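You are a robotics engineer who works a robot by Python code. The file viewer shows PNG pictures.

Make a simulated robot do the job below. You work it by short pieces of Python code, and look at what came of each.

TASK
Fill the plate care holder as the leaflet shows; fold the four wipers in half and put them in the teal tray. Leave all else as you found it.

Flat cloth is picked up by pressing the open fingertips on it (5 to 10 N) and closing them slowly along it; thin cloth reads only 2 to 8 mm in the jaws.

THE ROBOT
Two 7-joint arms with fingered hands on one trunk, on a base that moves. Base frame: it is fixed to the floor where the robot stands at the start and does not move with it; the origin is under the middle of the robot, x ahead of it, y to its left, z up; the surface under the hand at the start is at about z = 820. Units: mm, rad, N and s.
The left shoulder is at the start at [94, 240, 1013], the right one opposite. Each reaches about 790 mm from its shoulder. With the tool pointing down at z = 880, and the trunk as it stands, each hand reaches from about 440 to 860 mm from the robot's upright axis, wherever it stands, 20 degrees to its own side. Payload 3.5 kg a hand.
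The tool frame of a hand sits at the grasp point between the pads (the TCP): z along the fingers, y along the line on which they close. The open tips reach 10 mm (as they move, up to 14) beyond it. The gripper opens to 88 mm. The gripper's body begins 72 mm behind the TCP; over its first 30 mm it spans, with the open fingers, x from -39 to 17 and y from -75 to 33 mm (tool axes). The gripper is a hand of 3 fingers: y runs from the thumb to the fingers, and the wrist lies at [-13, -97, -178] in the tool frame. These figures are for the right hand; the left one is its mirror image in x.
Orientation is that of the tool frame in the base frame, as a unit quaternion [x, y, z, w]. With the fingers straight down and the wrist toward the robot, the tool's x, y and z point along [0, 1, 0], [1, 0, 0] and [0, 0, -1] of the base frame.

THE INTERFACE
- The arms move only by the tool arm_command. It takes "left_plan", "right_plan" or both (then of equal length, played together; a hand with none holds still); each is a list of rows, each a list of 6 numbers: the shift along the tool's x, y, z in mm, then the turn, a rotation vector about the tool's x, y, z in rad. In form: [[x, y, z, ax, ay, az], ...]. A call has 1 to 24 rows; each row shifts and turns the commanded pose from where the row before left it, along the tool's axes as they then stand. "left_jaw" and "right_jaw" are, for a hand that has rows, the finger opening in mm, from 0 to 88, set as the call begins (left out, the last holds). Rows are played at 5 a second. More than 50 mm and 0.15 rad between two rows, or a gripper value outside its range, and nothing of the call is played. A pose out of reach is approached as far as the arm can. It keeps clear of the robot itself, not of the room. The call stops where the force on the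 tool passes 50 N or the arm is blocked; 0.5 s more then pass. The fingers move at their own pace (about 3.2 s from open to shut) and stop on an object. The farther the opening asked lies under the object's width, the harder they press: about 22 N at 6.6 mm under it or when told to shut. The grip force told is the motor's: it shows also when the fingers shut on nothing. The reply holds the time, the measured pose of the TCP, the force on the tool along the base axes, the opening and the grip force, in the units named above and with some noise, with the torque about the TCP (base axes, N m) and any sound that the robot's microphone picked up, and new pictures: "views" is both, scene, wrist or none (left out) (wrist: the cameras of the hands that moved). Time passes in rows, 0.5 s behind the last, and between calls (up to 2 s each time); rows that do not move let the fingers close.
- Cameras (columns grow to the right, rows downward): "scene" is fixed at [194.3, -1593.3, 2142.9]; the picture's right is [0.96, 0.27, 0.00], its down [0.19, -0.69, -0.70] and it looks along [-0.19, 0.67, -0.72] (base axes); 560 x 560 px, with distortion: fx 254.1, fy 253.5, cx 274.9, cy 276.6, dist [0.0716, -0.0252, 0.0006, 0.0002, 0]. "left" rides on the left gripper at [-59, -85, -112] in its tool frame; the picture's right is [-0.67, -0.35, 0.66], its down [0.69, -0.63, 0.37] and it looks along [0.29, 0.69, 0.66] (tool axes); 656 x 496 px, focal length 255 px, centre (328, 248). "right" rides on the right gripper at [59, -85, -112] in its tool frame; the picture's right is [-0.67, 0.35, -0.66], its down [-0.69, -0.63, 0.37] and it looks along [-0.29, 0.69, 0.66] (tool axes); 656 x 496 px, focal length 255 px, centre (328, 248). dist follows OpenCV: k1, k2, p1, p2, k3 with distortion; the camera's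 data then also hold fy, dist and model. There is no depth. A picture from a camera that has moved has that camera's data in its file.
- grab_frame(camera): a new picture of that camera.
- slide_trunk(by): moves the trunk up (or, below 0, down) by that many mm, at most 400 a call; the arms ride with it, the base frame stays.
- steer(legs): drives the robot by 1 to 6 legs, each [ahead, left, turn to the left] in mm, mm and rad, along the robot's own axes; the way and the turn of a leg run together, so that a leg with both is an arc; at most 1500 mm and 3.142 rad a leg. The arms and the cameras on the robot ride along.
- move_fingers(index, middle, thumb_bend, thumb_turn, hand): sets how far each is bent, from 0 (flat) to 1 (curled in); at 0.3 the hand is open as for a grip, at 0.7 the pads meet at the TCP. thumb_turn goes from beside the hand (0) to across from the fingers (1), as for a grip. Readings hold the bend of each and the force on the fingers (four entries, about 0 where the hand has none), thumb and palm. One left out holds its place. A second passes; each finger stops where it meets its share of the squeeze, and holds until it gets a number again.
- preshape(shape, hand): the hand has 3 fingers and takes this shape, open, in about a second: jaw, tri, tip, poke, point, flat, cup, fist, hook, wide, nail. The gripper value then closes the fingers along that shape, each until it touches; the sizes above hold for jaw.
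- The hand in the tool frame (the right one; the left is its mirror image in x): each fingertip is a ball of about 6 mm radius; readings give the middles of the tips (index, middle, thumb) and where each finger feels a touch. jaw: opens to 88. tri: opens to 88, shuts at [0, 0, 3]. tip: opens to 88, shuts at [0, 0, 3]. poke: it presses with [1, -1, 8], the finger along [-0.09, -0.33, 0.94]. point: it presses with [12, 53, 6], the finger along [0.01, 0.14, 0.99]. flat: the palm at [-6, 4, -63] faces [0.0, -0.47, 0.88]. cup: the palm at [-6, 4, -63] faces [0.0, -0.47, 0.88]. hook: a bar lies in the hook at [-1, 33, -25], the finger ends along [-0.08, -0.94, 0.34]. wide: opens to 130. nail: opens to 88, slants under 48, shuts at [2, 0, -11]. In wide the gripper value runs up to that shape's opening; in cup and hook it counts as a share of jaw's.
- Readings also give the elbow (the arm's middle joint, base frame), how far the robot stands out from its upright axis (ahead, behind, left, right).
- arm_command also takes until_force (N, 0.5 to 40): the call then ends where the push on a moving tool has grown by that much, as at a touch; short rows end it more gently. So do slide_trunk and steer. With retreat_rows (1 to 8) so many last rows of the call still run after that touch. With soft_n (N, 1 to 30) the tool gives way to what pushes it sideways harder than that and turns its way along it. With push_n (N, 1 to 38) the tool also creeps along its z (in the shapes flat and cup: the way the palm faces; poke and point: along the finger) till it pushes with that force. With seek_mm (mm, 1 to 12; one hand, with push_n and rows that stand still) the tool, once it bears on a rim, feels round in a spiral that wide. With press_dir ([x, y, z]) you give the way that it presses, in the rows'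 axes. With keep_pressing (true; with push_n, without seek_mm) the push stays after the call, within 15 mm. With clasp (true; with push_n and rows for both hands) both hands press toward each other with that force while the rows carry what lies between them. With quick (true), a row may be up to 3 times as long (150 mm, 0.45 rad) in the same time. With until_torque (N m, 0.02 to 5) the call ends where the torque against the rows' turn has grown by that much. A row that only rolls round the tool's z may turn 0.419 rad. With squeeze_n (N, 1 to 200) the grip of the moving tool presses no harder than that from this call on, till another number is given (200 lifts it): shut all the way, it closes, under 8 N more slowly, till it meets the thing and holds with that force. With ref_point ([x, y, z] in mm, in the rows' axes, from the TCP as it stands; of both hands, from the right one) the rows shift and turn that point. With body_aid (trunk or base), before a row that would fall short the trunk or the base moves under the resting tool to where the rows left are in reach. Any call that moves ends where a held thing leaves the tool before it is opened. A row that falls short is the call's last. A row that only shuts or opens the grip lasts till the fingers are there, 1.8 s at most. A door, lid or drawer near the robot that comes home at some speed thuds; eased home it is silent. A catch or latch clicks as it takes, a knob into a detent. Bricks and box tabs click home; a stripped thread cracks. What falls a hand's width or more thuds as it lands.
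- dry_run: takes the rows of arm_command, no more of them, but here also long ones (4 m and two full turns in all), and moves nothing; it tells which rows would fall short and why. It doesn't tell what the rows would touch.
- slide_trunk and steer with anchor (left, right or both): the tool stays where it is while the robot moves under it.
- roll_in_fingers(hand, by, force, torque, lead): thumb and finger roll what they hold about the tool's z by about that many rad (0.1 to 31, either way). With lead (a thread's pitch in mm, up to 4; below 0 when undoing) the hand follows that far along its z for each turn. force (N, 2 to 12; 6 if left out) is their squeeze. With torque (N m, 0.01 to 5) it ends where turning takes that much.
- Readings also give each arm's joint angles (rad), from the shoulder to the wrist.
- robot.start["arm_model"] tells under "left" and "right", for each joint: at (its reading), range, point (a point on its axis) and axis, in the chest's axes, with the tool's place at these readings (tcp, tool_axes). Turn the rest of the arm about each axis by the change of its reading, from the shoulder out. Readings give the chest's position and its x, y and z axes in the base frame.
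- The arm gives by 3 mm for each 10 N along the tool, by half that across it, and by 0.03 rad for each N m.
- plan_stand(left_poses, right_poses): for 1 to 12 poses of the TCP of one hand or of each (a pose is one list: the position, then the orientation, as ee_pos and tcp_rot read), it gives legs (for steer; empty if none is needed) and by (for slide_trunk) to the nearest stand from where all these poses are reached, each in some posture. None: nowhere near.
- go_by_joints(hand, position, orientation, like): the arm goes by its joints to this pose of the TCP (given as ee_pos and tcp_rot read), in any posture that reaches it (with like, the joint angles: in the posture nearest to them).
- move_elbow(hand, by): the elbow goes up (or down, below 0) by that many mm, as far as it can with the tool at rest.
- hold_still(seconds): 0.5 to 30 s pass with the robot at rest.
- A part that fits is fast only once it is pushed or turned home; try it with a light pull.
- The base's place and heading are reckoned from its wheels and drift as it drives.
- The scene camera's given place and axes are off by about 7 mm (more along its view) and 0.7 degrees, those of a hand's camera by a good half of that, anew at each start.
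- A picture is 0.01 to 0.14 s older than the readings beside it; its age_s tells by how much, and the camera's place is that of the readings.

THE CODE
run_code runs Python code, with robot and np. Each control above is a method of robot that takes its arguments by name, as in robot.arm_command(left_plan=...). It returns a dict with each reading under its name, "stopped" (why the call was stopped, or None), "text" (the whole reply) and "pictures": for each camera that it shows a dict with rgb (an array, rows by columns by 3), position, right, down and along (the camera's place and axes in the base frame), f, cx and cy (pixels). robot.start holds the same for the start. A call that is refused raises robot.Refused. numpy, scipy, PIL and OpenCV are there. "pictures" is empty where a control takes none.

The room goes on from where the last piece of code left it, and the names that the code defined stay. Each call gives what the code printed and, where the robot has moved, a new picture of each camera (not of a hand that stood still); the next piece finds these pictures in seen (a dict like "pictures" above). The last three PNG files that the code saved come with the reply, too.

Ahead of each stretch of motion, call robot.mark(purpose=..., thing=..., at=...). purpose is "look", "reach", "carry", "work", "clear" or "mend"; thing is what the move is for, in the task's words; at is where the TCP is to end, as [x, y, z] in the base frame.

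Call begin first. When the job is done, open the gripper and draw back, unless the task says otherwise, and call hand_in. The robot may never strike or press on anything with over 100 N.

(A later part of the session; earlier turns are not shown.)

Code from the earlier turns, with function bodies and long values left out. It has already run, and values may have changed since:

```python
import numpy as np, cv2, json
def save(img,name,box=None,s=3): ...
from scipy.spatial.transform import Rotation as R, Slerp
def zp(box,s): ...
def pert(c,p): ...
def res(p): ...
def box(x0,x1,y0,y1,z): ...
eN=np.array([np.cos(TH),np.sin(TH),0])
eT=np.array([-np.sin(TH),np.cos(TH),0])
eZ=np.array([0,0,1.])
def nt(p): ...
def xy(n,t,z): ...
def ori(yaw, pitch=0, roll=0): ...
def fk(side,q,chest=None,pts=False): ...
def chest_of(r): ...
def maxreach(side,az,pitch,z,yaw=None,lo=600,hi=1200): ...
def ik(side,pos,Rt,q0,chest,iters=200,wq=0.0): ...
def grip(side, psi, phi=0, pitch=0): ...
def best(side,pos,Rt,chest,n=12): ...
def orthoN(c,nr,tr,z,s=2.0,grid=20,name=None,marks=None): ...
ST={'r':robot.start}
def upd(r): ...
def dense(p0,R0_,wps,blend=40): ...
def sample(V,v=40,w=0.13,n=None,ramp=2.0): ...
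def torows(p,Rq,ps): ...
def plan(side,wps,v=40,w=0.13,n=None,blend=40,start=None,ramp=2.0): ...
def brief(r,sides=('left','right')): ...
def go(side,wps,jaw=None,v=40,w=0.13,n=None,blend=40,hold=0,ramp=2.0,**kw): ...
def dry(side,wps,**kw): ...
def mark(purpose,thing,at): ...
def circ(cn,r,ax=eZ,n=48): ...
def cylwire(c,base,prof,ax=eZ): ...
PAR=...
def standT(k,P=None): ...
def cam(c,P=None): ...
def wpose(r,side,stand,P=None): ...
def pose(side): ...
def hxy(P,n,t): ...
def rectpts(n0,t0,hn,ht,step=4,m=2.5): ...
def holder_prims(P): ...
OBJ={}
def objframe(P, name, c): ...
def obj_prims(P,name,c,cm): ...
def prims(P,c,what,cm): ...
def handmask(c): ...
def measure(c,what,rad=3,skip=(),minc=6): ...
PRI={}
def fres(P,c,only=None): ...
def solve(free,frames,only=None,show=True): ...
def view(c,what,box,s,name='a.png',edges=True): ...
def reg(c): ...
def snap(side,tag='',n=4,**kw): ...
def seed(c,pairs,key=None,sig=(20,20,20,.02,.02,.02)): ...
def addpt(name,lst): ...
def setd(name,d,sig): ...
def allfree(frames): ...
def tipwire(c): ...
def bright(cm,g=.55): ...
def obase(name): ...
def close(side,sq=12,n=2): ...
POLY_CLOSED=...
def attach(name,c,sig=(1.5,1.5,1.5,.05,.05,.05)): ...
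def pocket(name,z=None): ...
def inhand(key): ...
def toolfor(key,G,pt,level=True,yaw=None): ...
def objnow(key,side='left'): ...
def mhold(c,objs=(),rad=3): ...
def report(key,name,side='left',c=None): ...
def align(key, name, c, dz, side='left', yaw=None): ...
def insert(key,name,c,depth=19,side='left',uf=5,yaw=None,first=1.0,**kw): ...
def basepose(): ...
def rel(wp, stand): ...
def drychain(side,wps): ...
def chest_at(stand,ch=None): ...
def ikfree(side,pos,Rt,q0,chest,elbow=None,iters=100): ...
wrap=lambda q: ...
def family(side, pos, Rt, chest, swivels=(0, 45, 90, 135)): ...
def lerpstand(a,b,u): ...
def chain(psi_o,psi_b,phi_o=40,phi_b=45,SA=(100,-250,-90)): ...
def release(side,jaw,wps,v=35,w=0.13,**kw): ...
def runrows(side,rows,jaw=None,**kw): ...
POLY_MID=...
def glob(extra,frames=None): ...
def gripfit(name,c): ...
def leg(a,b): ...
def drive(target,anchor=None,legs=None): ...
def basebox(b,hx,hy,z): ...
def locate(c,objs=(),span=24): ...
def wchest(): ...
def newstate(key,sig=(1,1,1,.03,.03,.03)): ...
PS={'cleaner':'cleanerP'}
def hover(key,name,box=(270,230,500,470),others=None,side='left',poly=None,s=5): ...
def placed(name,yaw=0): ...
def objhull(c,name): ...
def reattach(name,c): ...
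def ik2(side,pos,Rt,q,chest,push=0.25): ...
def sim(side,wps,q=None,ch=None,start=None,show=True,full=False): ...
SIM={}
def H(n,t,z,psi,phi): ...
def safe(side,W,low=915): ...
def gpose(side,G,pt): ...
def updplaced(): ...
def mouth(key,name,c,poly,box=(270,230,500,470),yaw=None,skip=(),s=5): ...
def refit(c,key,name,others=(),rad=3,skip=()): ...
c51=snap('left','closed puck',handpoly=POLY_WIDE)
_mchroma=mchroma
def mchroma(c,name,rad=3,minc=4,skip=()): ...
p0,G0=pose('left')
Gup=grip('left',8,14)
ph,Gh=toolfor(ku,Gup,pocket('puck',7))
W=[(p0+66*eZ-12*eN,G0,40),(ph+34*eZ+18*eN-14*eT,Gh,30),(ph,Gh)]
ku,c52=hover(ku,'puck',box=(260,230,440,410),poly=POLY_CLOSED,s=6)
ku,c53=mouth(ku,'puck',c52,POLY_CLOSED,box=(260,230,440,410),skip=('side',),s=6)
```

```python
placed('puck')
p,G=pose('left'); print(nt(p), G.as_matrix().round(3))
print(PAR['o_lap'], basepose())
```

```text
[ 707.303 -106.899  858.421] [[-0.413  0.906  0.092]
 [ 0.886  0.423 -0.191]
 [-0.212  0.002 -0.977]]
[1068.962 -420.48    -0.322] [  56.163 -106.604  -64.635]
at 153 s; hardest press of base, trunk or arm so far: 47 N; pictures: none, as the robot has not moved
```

```python
def arcpts(a,l,N=20):
    out=[]
    for u in np.linspace(0,1,N+1):
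        th=l[2]*u; V=np.eye(2)*u if abs(l[2])<1e-6 else np.array([[np.sin(th),-(1-np.cos(th))],[1-np.cos(th),np.sin(th)]])/l[2]
        h=np.radians(a[2]); d=np.array([[np.cos(h),-np.sin(h)],[np.sin(h),np.cos(h)]])@V@np.array(l[:2])
        out.append([a[0]+d[0],a[1]+d[1],a[2]+np.degrees(th)])
    return np.array(out)
def reachn(P): h=np.radians(P[:,2]); return P[:,0]+145*abs(np.cos(h))+90*abs(np.sin(h))+90
b=basepose(); S=(101,-270,-86)
print(reachn(arcpts(b,leg(b,S))).round())
Gl=grip('left',71.5,45); pl=gpose('left',Gl,obase('lap')+22*eZ)
print(nt(pl), nt(Gl.apply(eZ)))
p,G=pose('left')
up=(p+90*eZ,G)
sim('left',[up])
q=SIM['q']
# hand pose after the drive
def after(wp,S):
    b=basepose(); Rz=R.from_euler('z',S[2]-b[2],degrees=True)
    return (Rz.apply(wp[0]-xy(b[0],b[1],0))+xy(S[0],S[1],0),Rz*wp[1])
u2=after(up,S); print(nt(u2[0]))
pre=pl-75*Gl.apply(eZ)
W=[(pre,Gl),(pl,Gl)]
sim('left',W,q=q,ch=chest_at(S),start=u2)
print(robot.dry_run(left_plan=torows(p,G,[up]+[rel(w,S) for w in W]))['text'])
print([ (k,PAR[k].round(1)) for k in PAR if k.startswith('st')])
```

```text
[290. 292. 293. 295. 296. 297. 298. 299. 300. 300. 300. 300. 300. 299. 299. 298. 297. 296. 294. 293. 291.]
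[1068.03  -418.586  849.191] [ 0.671 -0.224 -0.707]
sim [ 707. -107.  948.] err 0.0 q [-0.86  1.09  1.53  2.22  1.83 -1.9   1.91] elbow [ 478.  163. 1015.] lowest 968
[ 707.286 -507.486  948.421]
sim [1018. -402.  902.] err 0.0 q [-0.39  1.3   0.97  1.18  0.93 -1.75  2.82] elbow [ 640. -273.  974.] lowest 974
sim [1068. -419.  849.] err 0.1 q [ 0.01  1.4   0.57  0.69  0.77 -1.38  2.64] elbow [ 650. -346.  968.] lowest 968
every row is in reach
left fingertips at the last pose, as now bent (base frame): [[923.0, 434.0, 849.0], [915.0, 429.0, 838.0], [938.0, 381.0, 846.0]]
[('st0', array([0., 0., 0., 0., 0., 0.])), ('st1', array([ 5. , -6.5, -0.1, -0. , -0. , -0. ])), ('st2', array([ 4.6, -6.1,  0.1, -0. , -0. , -0. ])), ('st3', array([ 5.6, -4.3,  0.2,  0. , -0. , -0. ])), ('st4', array([ 5.7, -5.2,  0.3,  0. , -0. , -0. ]))]
at 153 s; hardest press of base, trunk or arm so far: 47 N; pictures: scene
```

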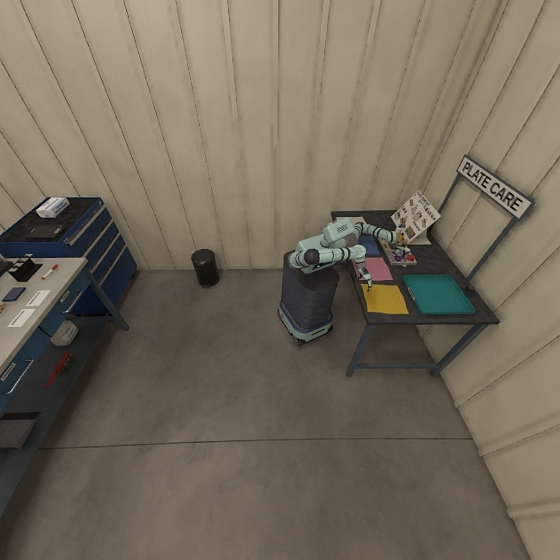

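```python
p,G=pose('left')
W=[(p+45*eZ,G),(p+100*eZ+15*eN,G)]
safe('left',W)
mark('clear','puck',W[-1][0])
r=release('left',64,W,v=35)
c54=snap('left','after puck',state=dict(PS),handpoly=POLY_MID); save(c54['rgb'],'a.png')
```

```text
elbow lowest 968 err 0.0 q [-0.85  1.13  1.54  2.15  1.84 -1.91  1.88] | every row is in reach
t 155.8 stopped: None
left nt [ 719.2 -100.4  957.2] F [0.5, -1.2, -1.1] w 63.9 g 0.0 ff [0.0, 0.0, 0.1, 0.0, 0.0, 0.0] elbow [ 478.  163. 1016.] q [-0.857, 1.115, 1.548, 2.15, 1.84, -1.897, 1.861]
{"left joints allow a turn about the tool's z of": [1.92, -0.698], 'hardest press of base, trunk or arm so far': '47 N', 'stops so far': 1}
at 156 s; hardest press of base, trunk or arm so far: 47 N; pictures: scene, left, a.png
```

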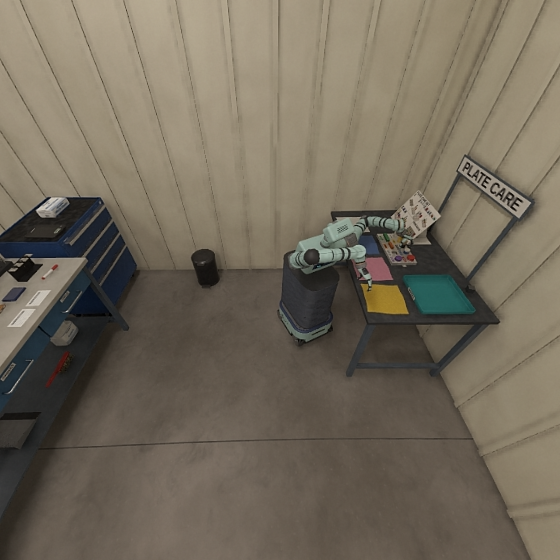

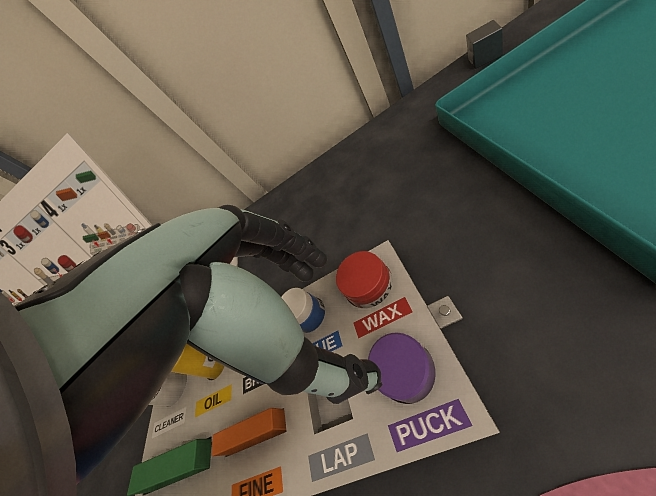

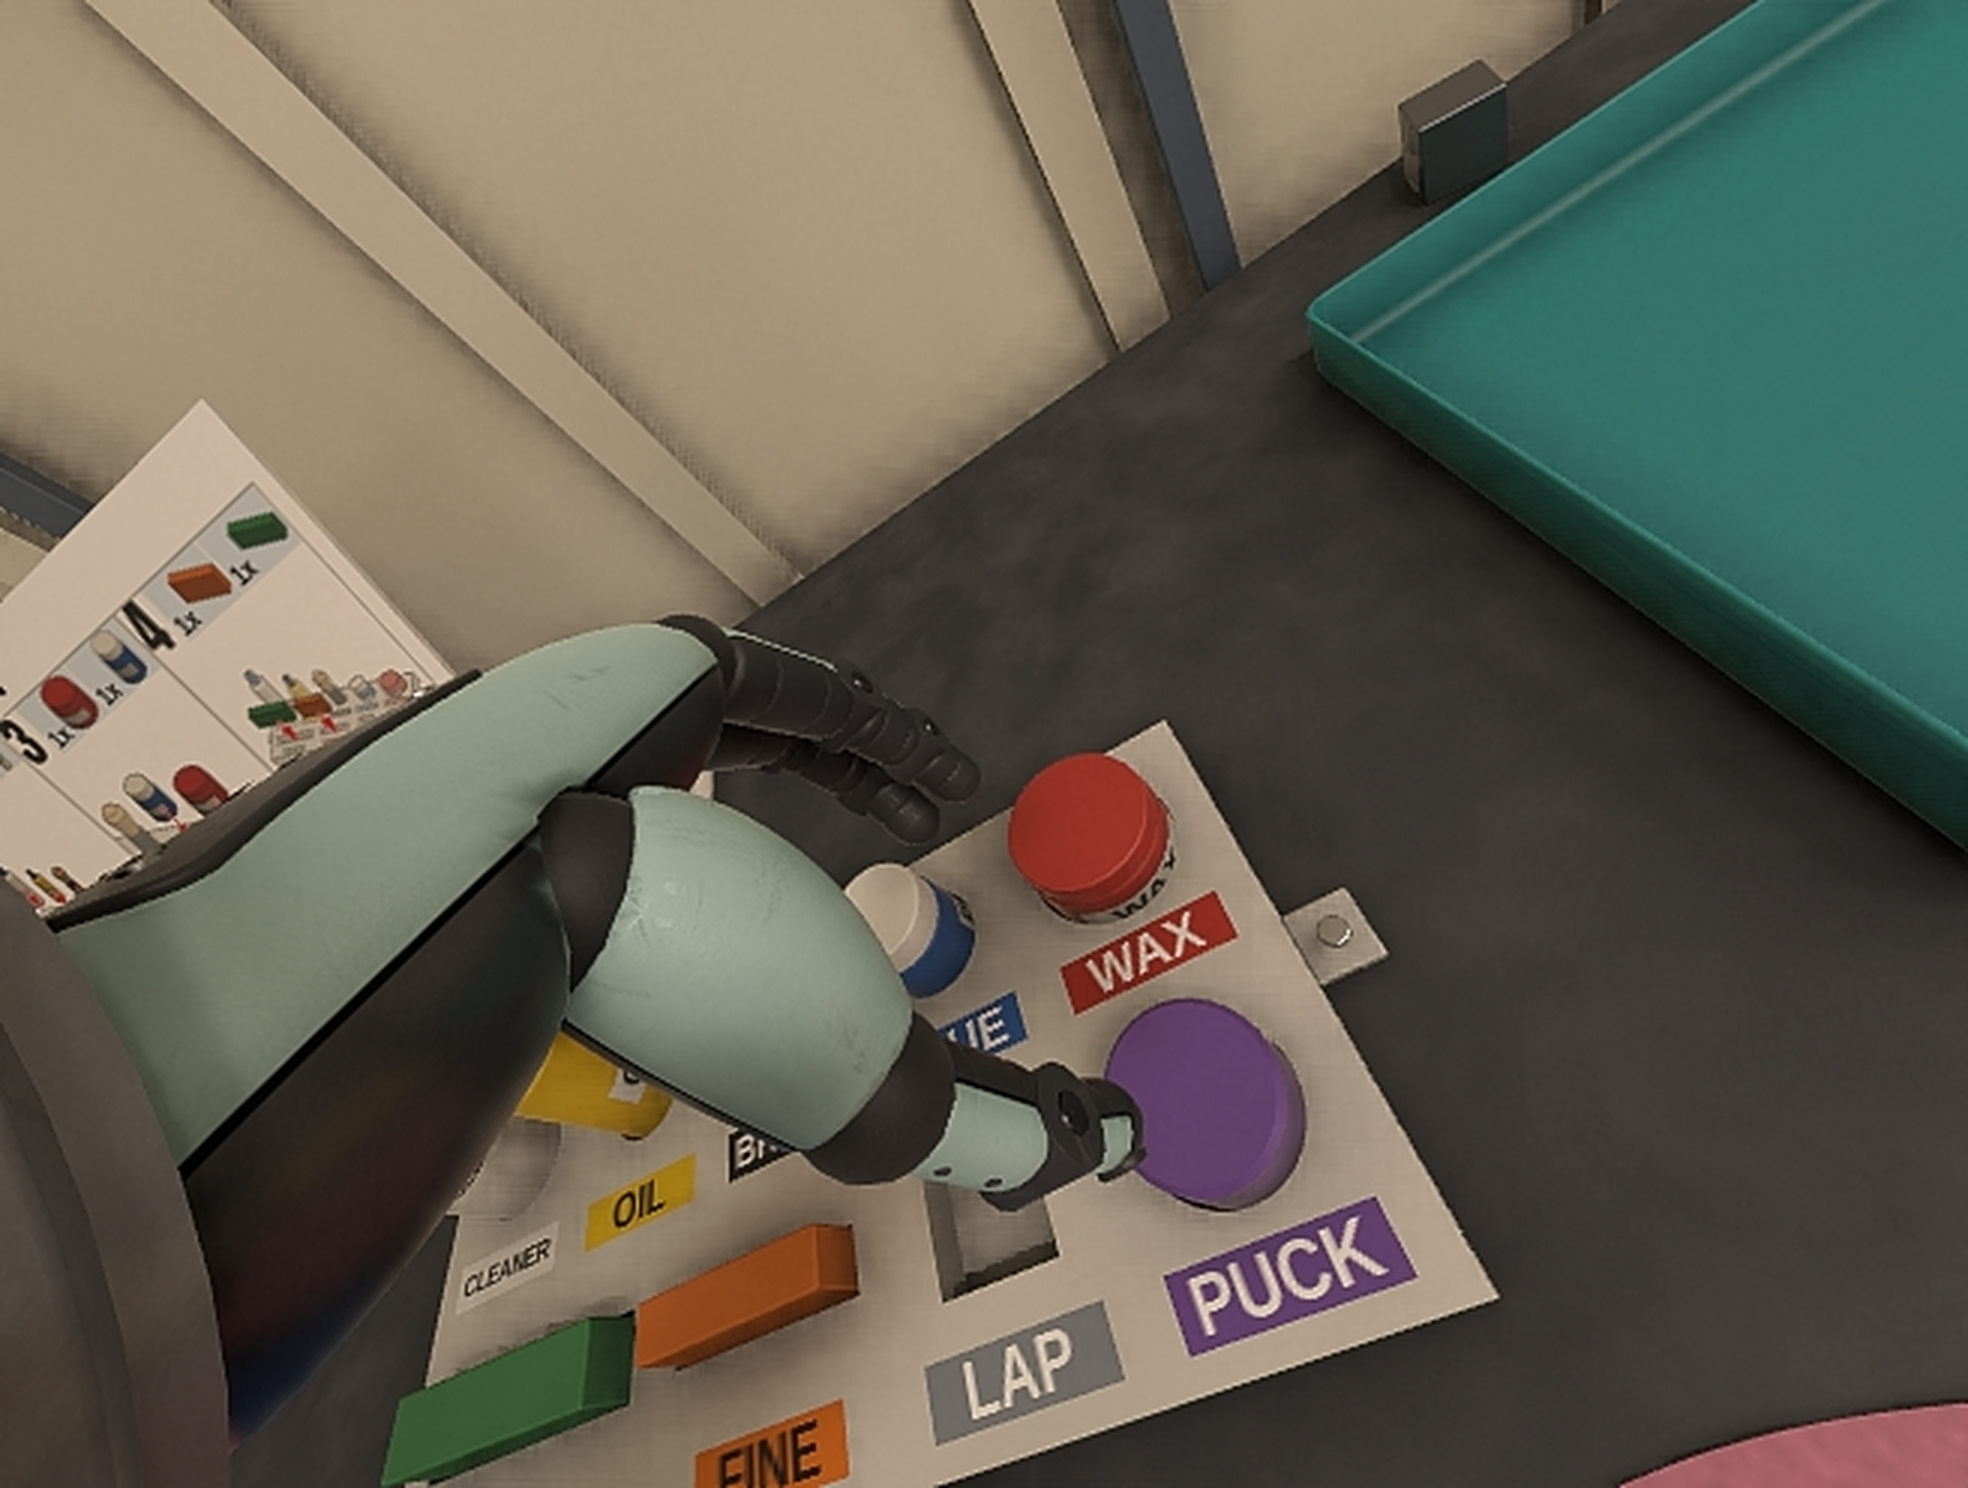

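```python
b=basepose(); M=(74,-190,-77); S=(101,-272,-86)
L=[leg(b,M),leg(M,S)]
print(reachn(arcpts(b,L[0])).max(),reachn(arcpts(M,L[1])).max())
mark('reach','lap',after(pose('left'),S)[0])
r=drive(S,legs=L)
c55=snap('left','after drive',state=dict(PS),handpoly=POLY_MID); view(c55,['lap','holder'],(0,0,656,496),2,'a.png')
```

```text
290.53237699602374 290.94026094973776
legs [[ 84.71 -10.52  -0.22]
 [ 85.18  14.6   -0.16]]
t 158.3 stopped: None
left nt [ 720.  -511.5  957.4] F [0.7, -1.6, -0.5] w 63.9 g 0.1 ff [0.0, 0.0, 0.0, 0.0, 0.0, 0.1] elbow [ 592. -178. 1015.] q [-0.855, 1.112, 1.548, 2.152, 1.838, -1.895, 1.859]
right nt [ 156.6 -756.7 1030.2] F [-0.1, 0.4, 0.2] w 87.7 g 0.1 ff [0.0, 0.0, 0.0, 0.1, 0.0, 0.1] elbow [-149. -628. 1246.] q [2.639, 0.796, -1.644, 1.861, -1.958, 1.614, -2.016]
{'hardest press of base, trunk or arm so far': '47 N', 'stops so far': 1}
base [  97.452 -273.294  -86.293] [550.0, 260.0, 670.0, 320.0] [196.9, -295.0, 1015.7] [-106.0, 349.0]
at 158 s; hardest press of base, trunk or arm so far: 47 N; pictures: scene, right, left, a.png
```

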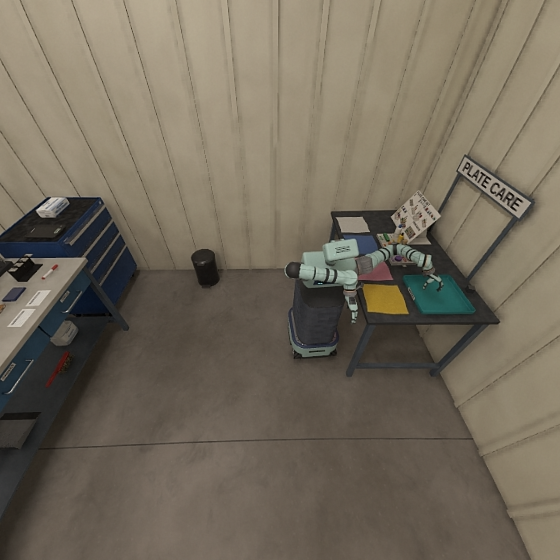

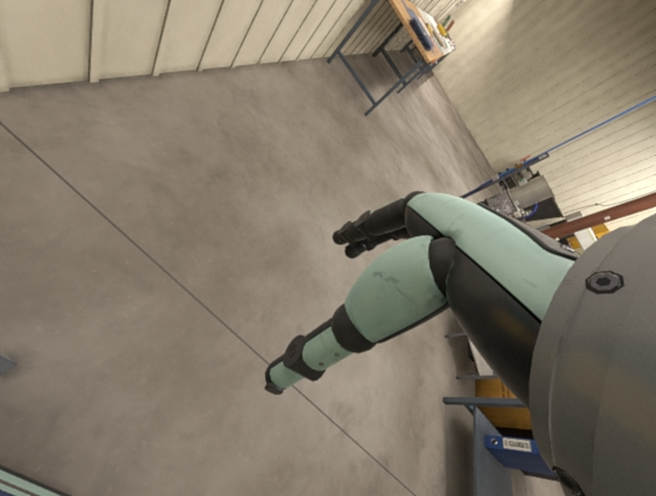

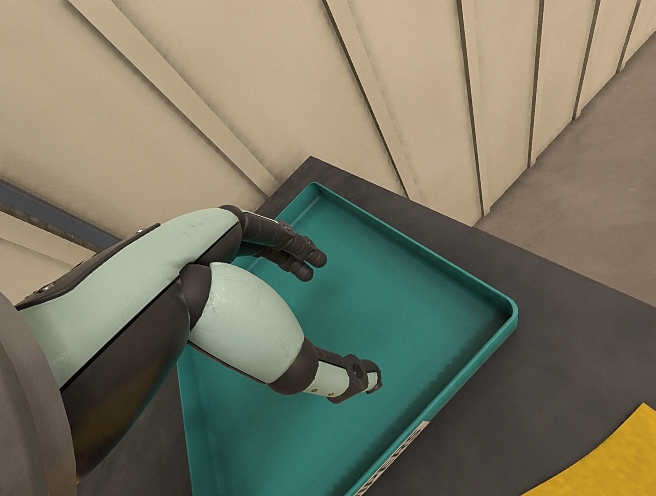

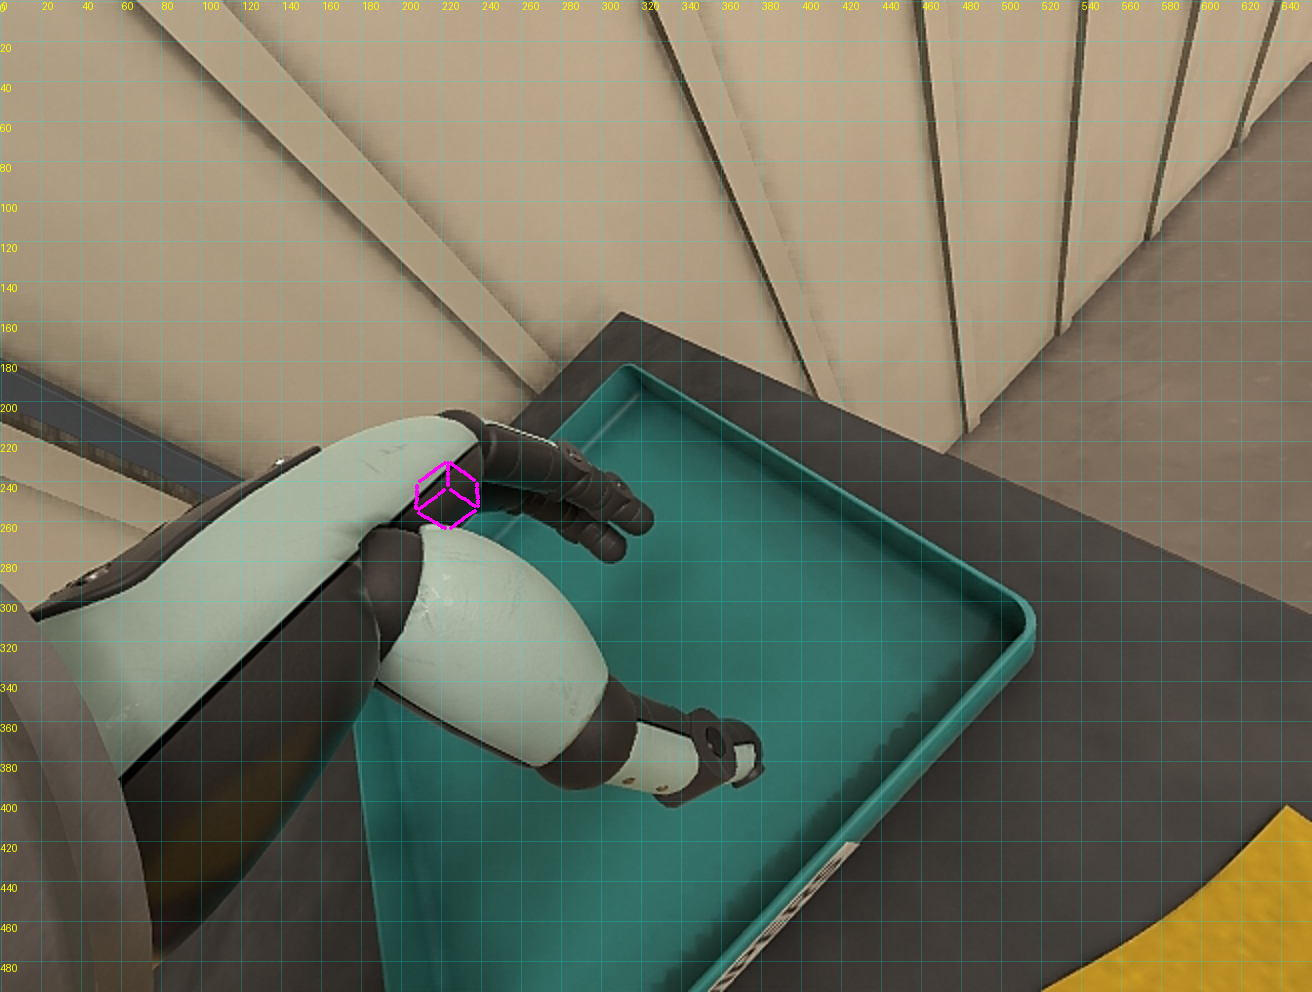

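```python
view(c54,['lap'],(440,0,530,90),10,'a.png')
Gl=grip('left',71.5,45); pl=gpose('left',Gl,obase('lap')+22*eZ); pre=pl-75*Gl.apply(eZ)
sim('left',[(pre,Gl),(pl,Gl)])
p,G=pose('left'); print(robot.dry_run(left_plan=torows(p,G,[(pre,Gl),(pl,Gl)]))['text'])
print(PAR['d_lap'] if 'd_lap' in PAR else [k for k in PAR if 'lap' in k])
```

```text
sim [1018. -402.  902.] err 0.0 q [-0.42  1.32  0.98  1.14  0.95 -1.7   2.79] elbow [ 634. -279.  979.] lowest 977
sim [1068. -419.  849.] err 0.2 q [ 0.02  1.43  0.52  0.62  0.8  -1.32  2.6 ] elbow [ 644. -358.  971.] lowest 971
every row is in reach
left fingertips at the last pose, as now bent (base frame): [[1147.0, -42.0, 850.0], [1138.0, -41.0, 840.0], [1142.0, -118.0, 847.0]]
[18.874 18.803 35.912]
at 158 s; hardest press of base, trunk or arm so far: 47 N; pictures: scene, a.png
```

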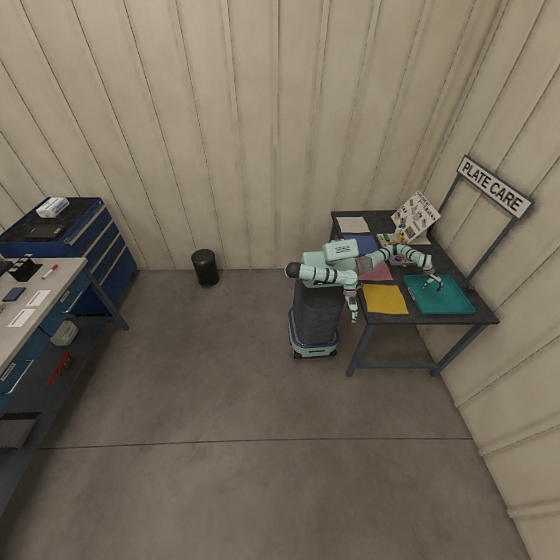

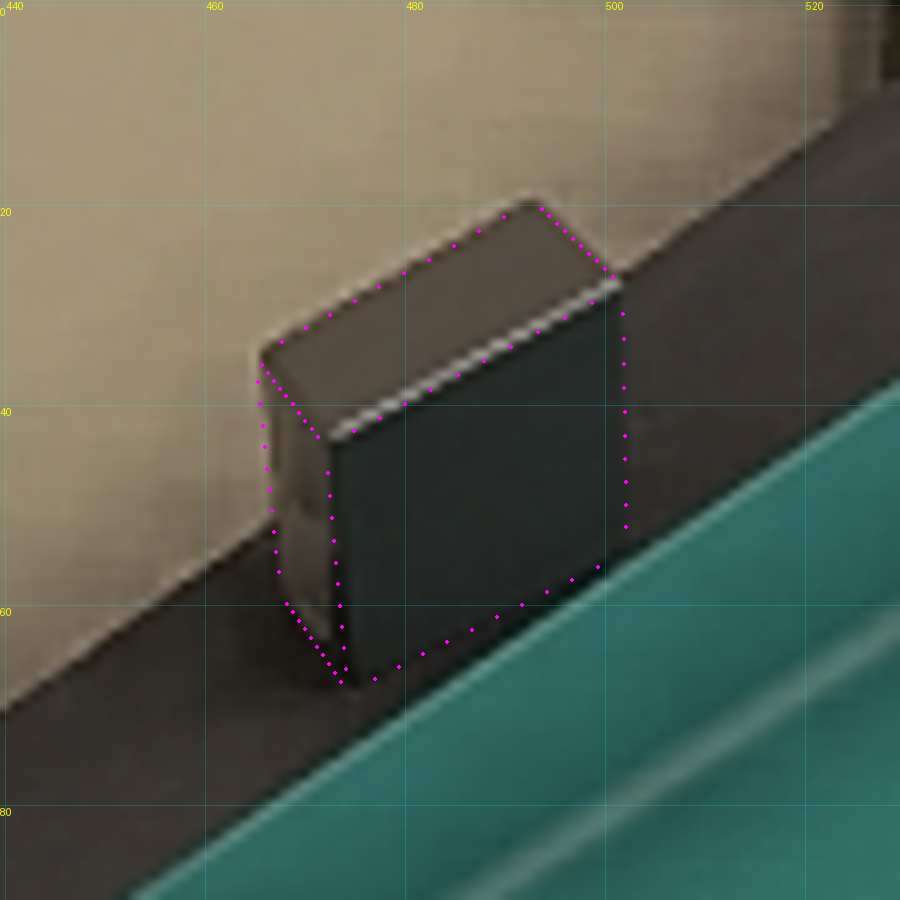

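```python
p,G=pose('left')
pre=pl-65*Gl.apply(eZ)+10*eZ
W=[(pre,Gl)]
safe('left',W)
mark('reach','lap',pl)
r=go('left',W,jaw=68,v=40,w=.125)
c56=snap('left','pre lap',n=8,state=dict(PS),handpoly=POLY_MID); view(c56,['lap'],(260,200,460,400),5,'a.png')
```

```text
elbow lowest 979 err 0.0 q [-0.42  1.36  0.96  1.08  0.96 -1.67  2.78] | every row is in reach
t 161.8 stopped: None
left nt [1024.9 -394.9  905.1] F [-0.7, -1.3, -1.7] w 68.0 g 0.0 ff [0.0, 0.1, 0.1, 0.0, 0.0, 0.0] elbow [ 634. -275.  984.] q [-0.447, 1.34, 0.988, 1.098, 0.958, -1.658, 2.768]
{"left joints allow a turn about the tool's z of": [2.793, -0.698], 'hardest press of base, trunk or arm so far': '47 N', 'stops so far': 1}
at 162 s; hardest press of base, trunk or arm so far: 47 N; pictures: scene, left, a.png
```

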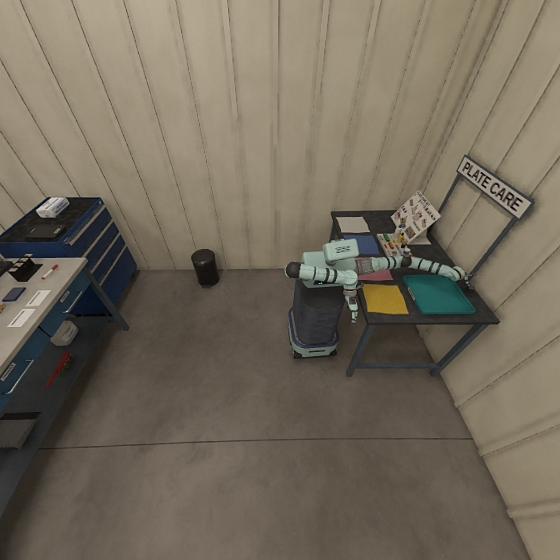

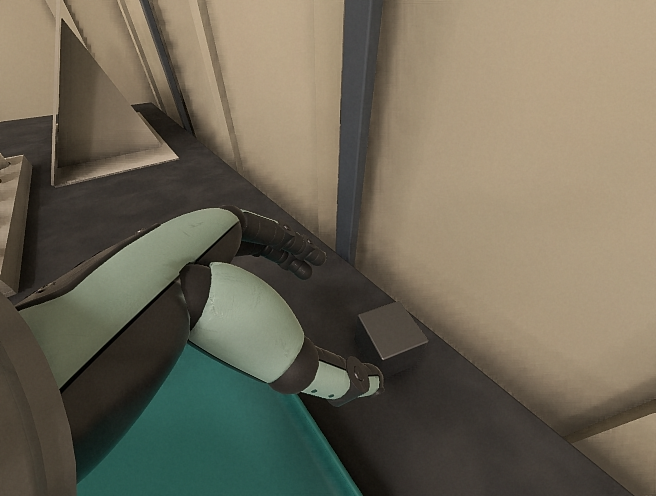

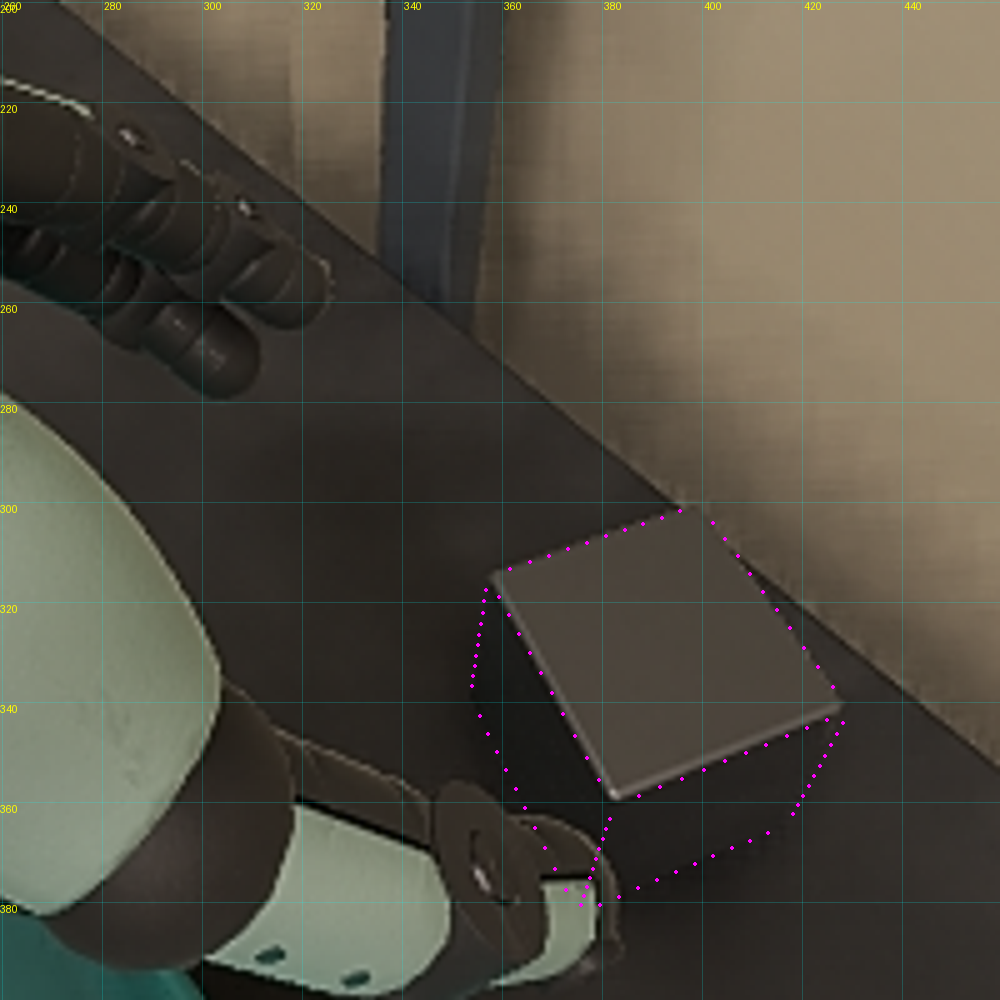

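```python
print(PRI.get('o_lap'), list(prims(PAR,c56,['lap'],cam(c56)).keys()))
old=PAR['o_lap'].copy()
for it in range(2):
    print(measure(c56,['lap'],rad=3 if it==0 else 2,minc=3)); solve(['o_lap'],[c56],only=['lap'],show=True)
print(PAR['o_lap']-old, np.degrees(PAR['o_lap'][2]))
view(c56,['lap'],(330,280,450,400),8,'a.png')
Gl=grip('left',90+np.degrees(PAR['o_lap'][2]),45); pl=gpose('left',Gl,obase('lap')+25.5*eZ)
print(nt(pl)); safe('left',[(pl,Gl)])
```

```text
None ['lap_e0+1+1', 'lap_e0+1-1', 'lap_e0-1+1', 'lap_e0-1-1', 'lap_e1+1+1', 'lap_e1+1-1', 'lap_e1-1+1', 'lap_e1-1-1', 'lap_e2+1+1', 'lap_e2+1-1', 'lap_e2-1+1', 'lap_e2-1-1']
49
o_lap [1069.28  -420.095   -0.32 ] +- [0.117 0.096 0.008]
px med [0.12]
48
o_lap [1069.264 -420.088   -0.32 ] +- [0.118 0.096 0.008]
px med [0.12]
[0.302 0.392 0.002] -18.33162068854228
[1068.326 -418.197  852.691]
elbow lowest 976 err 0.2 q [-0.01  1.45  0.51  0.63  0.85 -1.32  2.62] | every row is in reach
at 162 s; hardest press of base, trunk or arm so far: 47 N; pictures: scene, a.png
```

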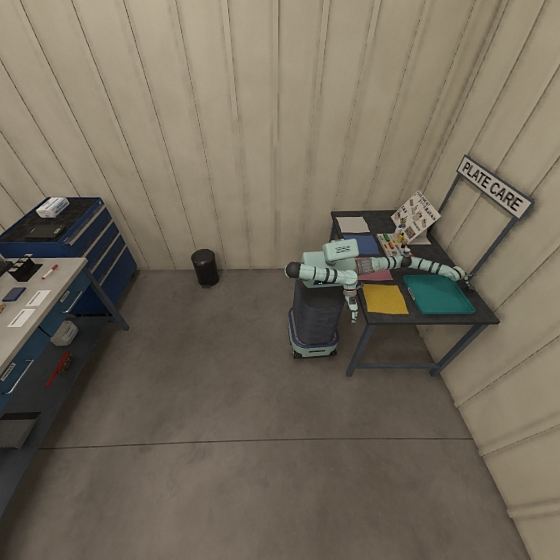

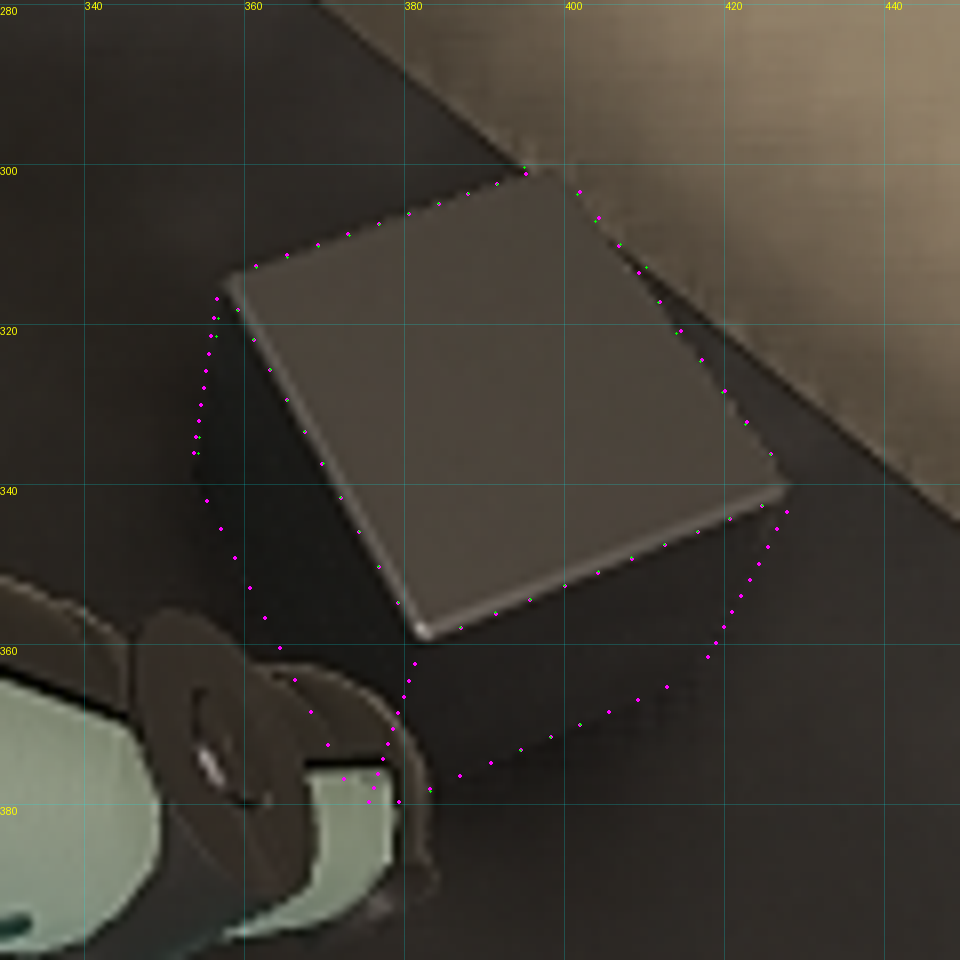

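```python
q=sim('left',[(pl,Gl)],show=False)
lift=(pl+110*eZ-70*eN,Gl)
q=sim('left',[lift],q=q,start=(pl,Gl))
Gp=grip('left',0,45); pp=gpose('left',Gp,pocket('lap',-15+25.5))
for mid in [(xy(800,-330,1000),grip('left',30,45)),(xy(720,-330,1000),grip('left',0,45)),(xy(640,-520,1000),grip('left',-70,45))]:
    print('--- mid',nt(mid[0]))
    q1=sim('left',[mid],q=q,start=lift)
    for S in [(56,-178,0),(50,-178,-30)]:
        m2=after(mid,S); print(S,'hand then at',nt(m2[0]).round())
        sim('left',[(pp+60*eZ,Gp),(pp,Gp)],q=q1,ch=chest_at(S),start=m2)
print({k:PAR[k] for k in PAR if k.startswith('d_')})
```

```text
sim [ 998. -418.  963.] err 0.0 q [-0.38  1.36  1.13  1.22  1.   -1.95  2.8 ] elbow [ 638. -289.  986.] lowest 982
--- mid [ 800. -330. 1000.]
sim [ 800. -330. 1000.] err 0.0 q [-0.58  0.66  1.84  2.14  1.61 -2.01  2.12] elbow [ 521. -135.  895.] lowest 895
(56, -178, 0) hand then at [ 158.  519. 1000.]
sim [709. -29. 918.] err 0.0 q [ 1.2   1.08 -0.56  1.69  1.66 -1.09  1.31] elbow [388. 269. 952.] lowest 886
sim [709. -29. 858.] err 0.0 q [ 1.09  1.02 -0.57  1.68  1.56 -0.98  1.23] elbow [378. 267. 920.] lowest 920
(50, -178, -30) hand then at [ 487.  375. 1000.]
sim [709. -29. 918.] err 0.0 q [ 0.22  0.97  0.78  1.98  1.79 -1.64  1.35] elbow [408. 192. 851.] lowest 848
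sim [709. -29. 858.] err 0.0 q [ 0.2   0.8   0.75  1.98  1.68 -1.59  1.21] elbow [385. 171. 810.] lowest 810
--- mid [ 720. -330. 1000.]
sim [ 720. -330. 1000.] err 0.0 q [-0.64  0.5   1.98  2.13  2.12 -1.89  1.61] elbow [ 474. -107.  888.] lowest 888
(56, -178, 0) hand then at [ 153.  440. 1000.]
sim [709. -29. 918.] err 0.0 q [ 1.19  1.06 -0.53  1.69  1.66 -1.1   1.31] elbow [388. 267. 948.] lowest 878
sim [709. -29. 858.] err 0.0 q [ 1.08  1.01 -0.54  1.68  1.55 -1.    1.23] elbow [377. 265. 916.] lowest 916
(50, -178, -30) hand then at [ 443.  308. 1000.]
sim [709. -29. 918.] err 0.0 q [ 0.19  1.    0.78  1.98  1.79 -1.6   1.34] elbow [405. 199. 858.] lowest 855
sim [709. -29. 858.] err 0.0 q [ 0.17  0.83  0.73  1.98  1.68 -1.54  1.2 ] elbow [382. 180. 817.] lowest 817
--- mid [ 640. -520. 1000.]
sim [ 640. -520. 1000.] err 0.0 q [-0.48  1.01  1.53  1.82  2.72 -1.94  1.02] elbow [ 598. -208.  933.] lowest 906
(56, -178, 0) hand then at [ 337.  347. 1000.]
sim [709. -29. 918.] err 0.0 q [ 1.18  1.04 -0.5   1.69  1.65 -1.14  1.31] elbow [389. 264. 941.] lowest 920
sim [709. -29. 858.] err 0.0 q [ 1.06  0.98 -0.5   1.68  1.55 -1.03  1.23] elbow [377. 262. 908.] lowest 908
(50, -178, -30) hand then at [ 556.  136. 1000.]
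sim [709. -29. 918.] err 0.0 q [ 0.02  1.13  0.76  1.97  1.8  -1.35  1.29] elbow [390. 230. 898.] lowest 898
sim [709. -29. 858.] err 0.0 q [ 0.02  0.99  0.67  1.97  1.68 -1.28  1.18] elbow [372. 218. 859.] lowest 859
{'d_cleaner': array([ 22.11 ,  97.   ,  10.884, 103.136, 124.961]), 'd_oil': array([17.009, 70.   ,  8.776, 77.48 , 97.137]), 'd_blue': array([20.039, 46.867, 18.795, 34.648]), 'd_fine': array([37.161,  8.837, 32.109]), 'd_brush': array([14.433, 40.   , 11.808, 48.375, 17.957, 78.384, 11.992, 86.423]), 'd_wax': array([27.173, 37.006, 25.725, 26.   ]), 'd_puck': array([24.56 , 33.818, 22.92 , 30.   , 32.062]), 'd_lap': array([18.874, 18.803, 35.912]), 'd_coarse': array([49.923, 12.301, 31.902])}
at 162 s; hardest press of base, trunk or arm so far: 47 N; pictures: none, as the robot has not moved
```

```python
qL=q.copy()
res=[]
for psi in (0,90):
    Gp=grip('left',psi,45); pp=gpose('left',Gp,pocket('lap',-15+25.5))
    for S in [(56,-178,0),(56,-100,0),(56,-250,0)]:
        b=basepose()
        for hand,hp in [((650,-31,980),psi),((620,100,1000),psi),((560,200,1000),psi),((450,330,1000),psi+20)]:
            m2=(xy(*hand),grip('left',hp,45))
            mid=rel(m2,S)
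            via=(xy(850,-650,1000),grip('left',(71+hp-86)/2,45))
            q1=sim('left',[via,mid],q=qL,start=lift,show=False); lo1=SIM['low']; e1=SIM['err']
            q2=sim('left',[(pp+50*eZ,Gp),(pp,Gp)],q=q1,ch=chest_at(S),start=m2,show=False)
            print(psi,S,hand,'mid',nt(mid[0]).round(),'low1',round(lo1),round(e1,1),'low2',round(SIM['low']),round(SIM['err'],1),q2.round(2))
```

```text
0 (56, -178, 0) (650, -31, 980) mid [ 283. -856.  980.] low1 959 0.1 low2 1100 32.0 [-1.13  2.55  1.21  1.5   2.57 -0.22  0.41]
0 (56, -178, 0) (620, 100, 1000) mid [ 411. -818. 1000.] low1 959 0.2 low2 935 0.0 [ 1.13  1.07 -0.65  1.68  1.57 -0.91  1.23]
0 (56, -178, 0) (560, 200, 1000) mid [ 507. -752. 1000.] low1 955 0.0 low2 928 0.0 [ 1.11  1.05 -0.61  1.68  1.57 -0.94  1.23]
0 (56, -178, 0) (450, 330, 1000) mid [ 630. -634. 1000.] low1 933 0.0 low2 902 0.0 [ 1.05  0.96 -0.47  1.67  1.54 -1.06  1.23]
0 (56, -100, 0) (650, -31, 980) mid [ 205. -861.  980.] low1 959 12.3 low2 1102 106.3 [-1.13  2.55  1.28  1.54  1.58 -0.21  1.45]
0 (56, -100, 0) (620, 100, 1000) mid [ 334. -823. 1000.] low1 959 0.2 low2 1130 133.6 [-0.93  2.55  0.93  1.58  2.    0.02  1.11]
0 (56, -100, 0) (560, 200, 1000) mid [ 429. -757. 1000.] low1 954 0.1 low2 932 0.2 [ 1.26  0.93 -0.78  1.69  1.36 -0.93  1.49]
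0 (56, -100, 0) (450, 330, 1000) mid [ 552. -639. 1000.] low1 928 0.0 low2 912 0.2 [ 1.2   0.88 -0.67  1.69  1.35 -1.02  1.46]
0 (56, -250, 0) (650, -31, 980) mid [ 354. -852.  980.] low1 959 0.2 low2 1103 60.3 [-1.13  2.47  1.25  1.44  2.84 -0.37  0.07]
0 (56, -250, 0) (620, 100, 1000) mid [ 483. -813. 1000.] low1 959 0.1 low2 936 0.0 [ 1.02  1.16 -0.52  1.61  1.8  -0.94  0.97]
0 (56, -250, 0) (560, 200, 1000) mid [ 579. -747. 1000.] low1 958 0.0 low2 920 0.0 [ 0.98  1.1  -0.43  1.6   1.77 -1.01  0.99]
0 (56, -250, 0) (450, 330, 1000) mid [ 702. -629. 1000.] low1 942 0.0 low2 898 0.0 [ 0.94  1.01 -0.3   1.6   1.73 -1.13  1.01]
90 (56, -178, 0) (650, -31, 980) mid [ 283. -856.  980.] low1 881 153.2 low2 1135 229.8 [-0.93  2.55  1.16  1.75  1.72 -1.82  2.98]
90 (56, -178, 0) (620, 100, 1000) mid [ 411. -818. 1000.] low1 898 117.7 low2 1135 229.8 [-0.93  2.55  1.16  1.75  1.72 -1.82  2.98]
90 (56, -178, 0) (560, 200, 1000) mid [ 507. -752. 1000.] low1 909 105.4 low2 1135 229.8 [-0.93  2.55  1.16  1.75  1.72 -1.82  2.98]
90 (56, -178, 0) (450, 330, 1000) mid [ 630. -634. 1000.] low1 838 3.4 low2 799 0.4 [ 1.05 -0.14 -0.09  1.65 -0.12 -2.25  2.62]
90 (56, -100, 0) (650, -31, 980) mid [ 205. -861.  980.] low1 880 201.7 low2 1152 285.2 [-0.82  2.55  1.08  1.77  1.82 -1.73  2.98]
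90 (56, -100, 0) (620, 100, 1000) mid [ 334. -823. 1000.] low1 886 143.7 low2 1152 285.2 [-0.82  2.55  1.08  1.77  1.82 -1.73  2.98]
90 (56, -100, 0) (560, 200, 1000) mid [ 429. -757. 1000.] low1 901 144.7 low2 1152 285.2 [-0.82  2.55  1.08  1.77  1.82 -1.73  2.98]
90 (56, -100, 0) (450, 330, 1000) mid [ 552. -639. 1000.] low1 838 29.9 low2 806 28.5 [ 1.15 -0.24 -0.17  1.45 -0.13 -2.32  2.82]
90 (56, -250, 0) (650, -31, 980) mid [ 354. -852.  980.] low1 879 123.0 low2 1105 176.3 [-1.13  2.55  1.38  1.72  1.58 -1.94  2.98]
90 (56, -250, 0) (620, 100, 1000) mid [ 483. -813. 1000.] low1 897 86.4 low2 1105 176.2 [-1.13  2.55  1.38  1.71  1.58 -1.95  2.98]
90 (56, -250, 0) (560, 200, 1000) mid [ 579. -747. 1000.] low1 924 44.3 low2 1105 176.2 [-1.13  2.55  1.38  1.71  1.58 -1.95  2.98]
90 (56, -250, 0) (450, 330, 1000) mid [ 702. -629. 1000.] low1 839 4.4 low2 786 0.0 [ 0.98 -0.04  0.01  1.78 -0.08 -2.18  2.45]
at 162 s; hardest press of base, trunk or arm so far: 47 N; pictures: none, as the robot has not moved
```

```python
p,G=pose('left')
r=go('left',[(pl,Gl)],v=22,until_force=None) if False else go('left',[(pl,Gl)],v=20)
c57=snap('left','at lap',n=6,state=dict(PS),handpoly=POLY_MID); view(c57,['lap'],(260,230,440,410),5,'a.png')
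print(nt(pose('left')[0]-pl))
```

```text
t 163.8 stopped: None
left nt [1068.  -409.   852.3] F [-0.2, -1.7, -1.8] w 68.0 g 0.0 ff [0.1, 0.0, 0.1, 0.1, 0.1, 0.0] elbow [ 644. -345.  976.] q [-0.044, 1.449, 0.531, 0.642, 0.853, -1.328, 2.621]
{"left joints allow a turn about the tool's z of": [1.571, -0.175], 'hardest press of base, trunk or arm so far': '47 N', 'stops so far': 1}
[-0.281 -0.397 -0.086]
at 164 s; hardest press of base, trunk or arm so far: 47 N; pictures: scene, left, a.png
```

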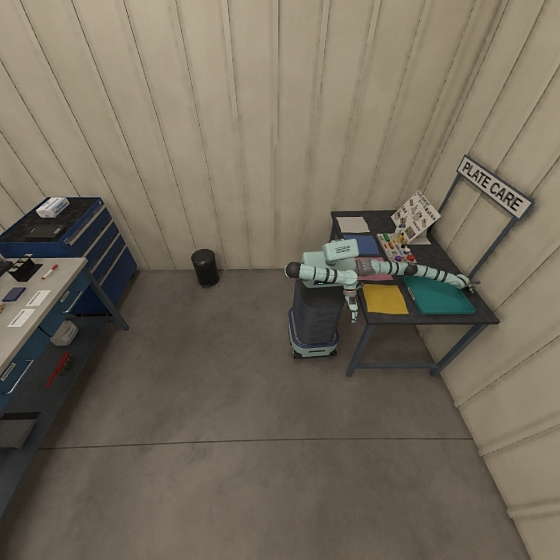

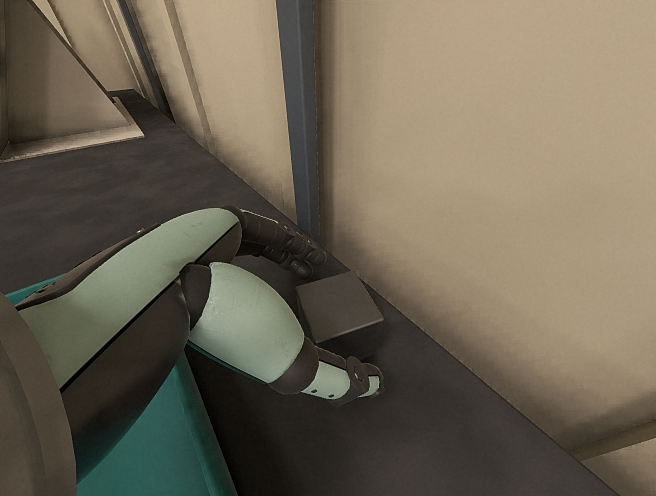

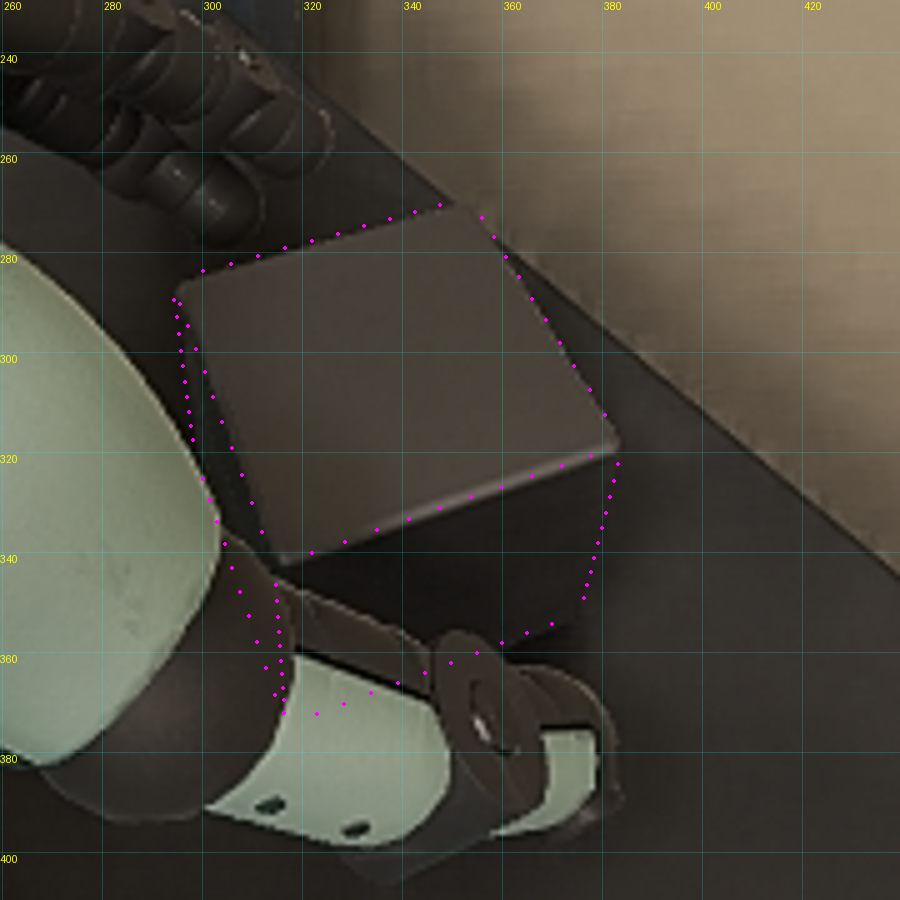

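```python
r=close('left',22,2)
c58=snap('left','grip lap',n=8,state=dict(PS),handpoly=POLY_CLOSED)
view(c58,['lap'],(260,230,440,410),5,'a.png')
```

```text
t 166.0 stopped: None
left nt [1068.  -408.7  852.1] F [-0.2, -0.9, -1.8] w 29.1 g 22.1 ff [12.6, 7.7, 0.0, 0.1, 19.9, 0.1] elbow [ 644. -345.  976.] q [-0.044, 1.447, 0.531, 0.644, 0.853, -1.328, 2.621]
{'left_mean force': [-0.05, -1.41, -1.7], 'left_touch': [[-3.1, 18.2, 3.0], [9.7, 18.2, 3.4], [-0.4, -20.6, 2.6]], 'right_mean force': [0.58, -0.73, 0.01], "left joints allow a turn about the tool's z of": [1.571, -0.175], 'hardest press of base, trunk or arm so far': '47 N', 'stops so far': 1}
[[-4.0, 20.9, 3.4], [8.6, 21.7, 4.3], [0.0, -24.1, 2.4]]
at 166 s; hardest press of base, trunk or arm so far: 47 N; pictures: scene, left, a.png
```

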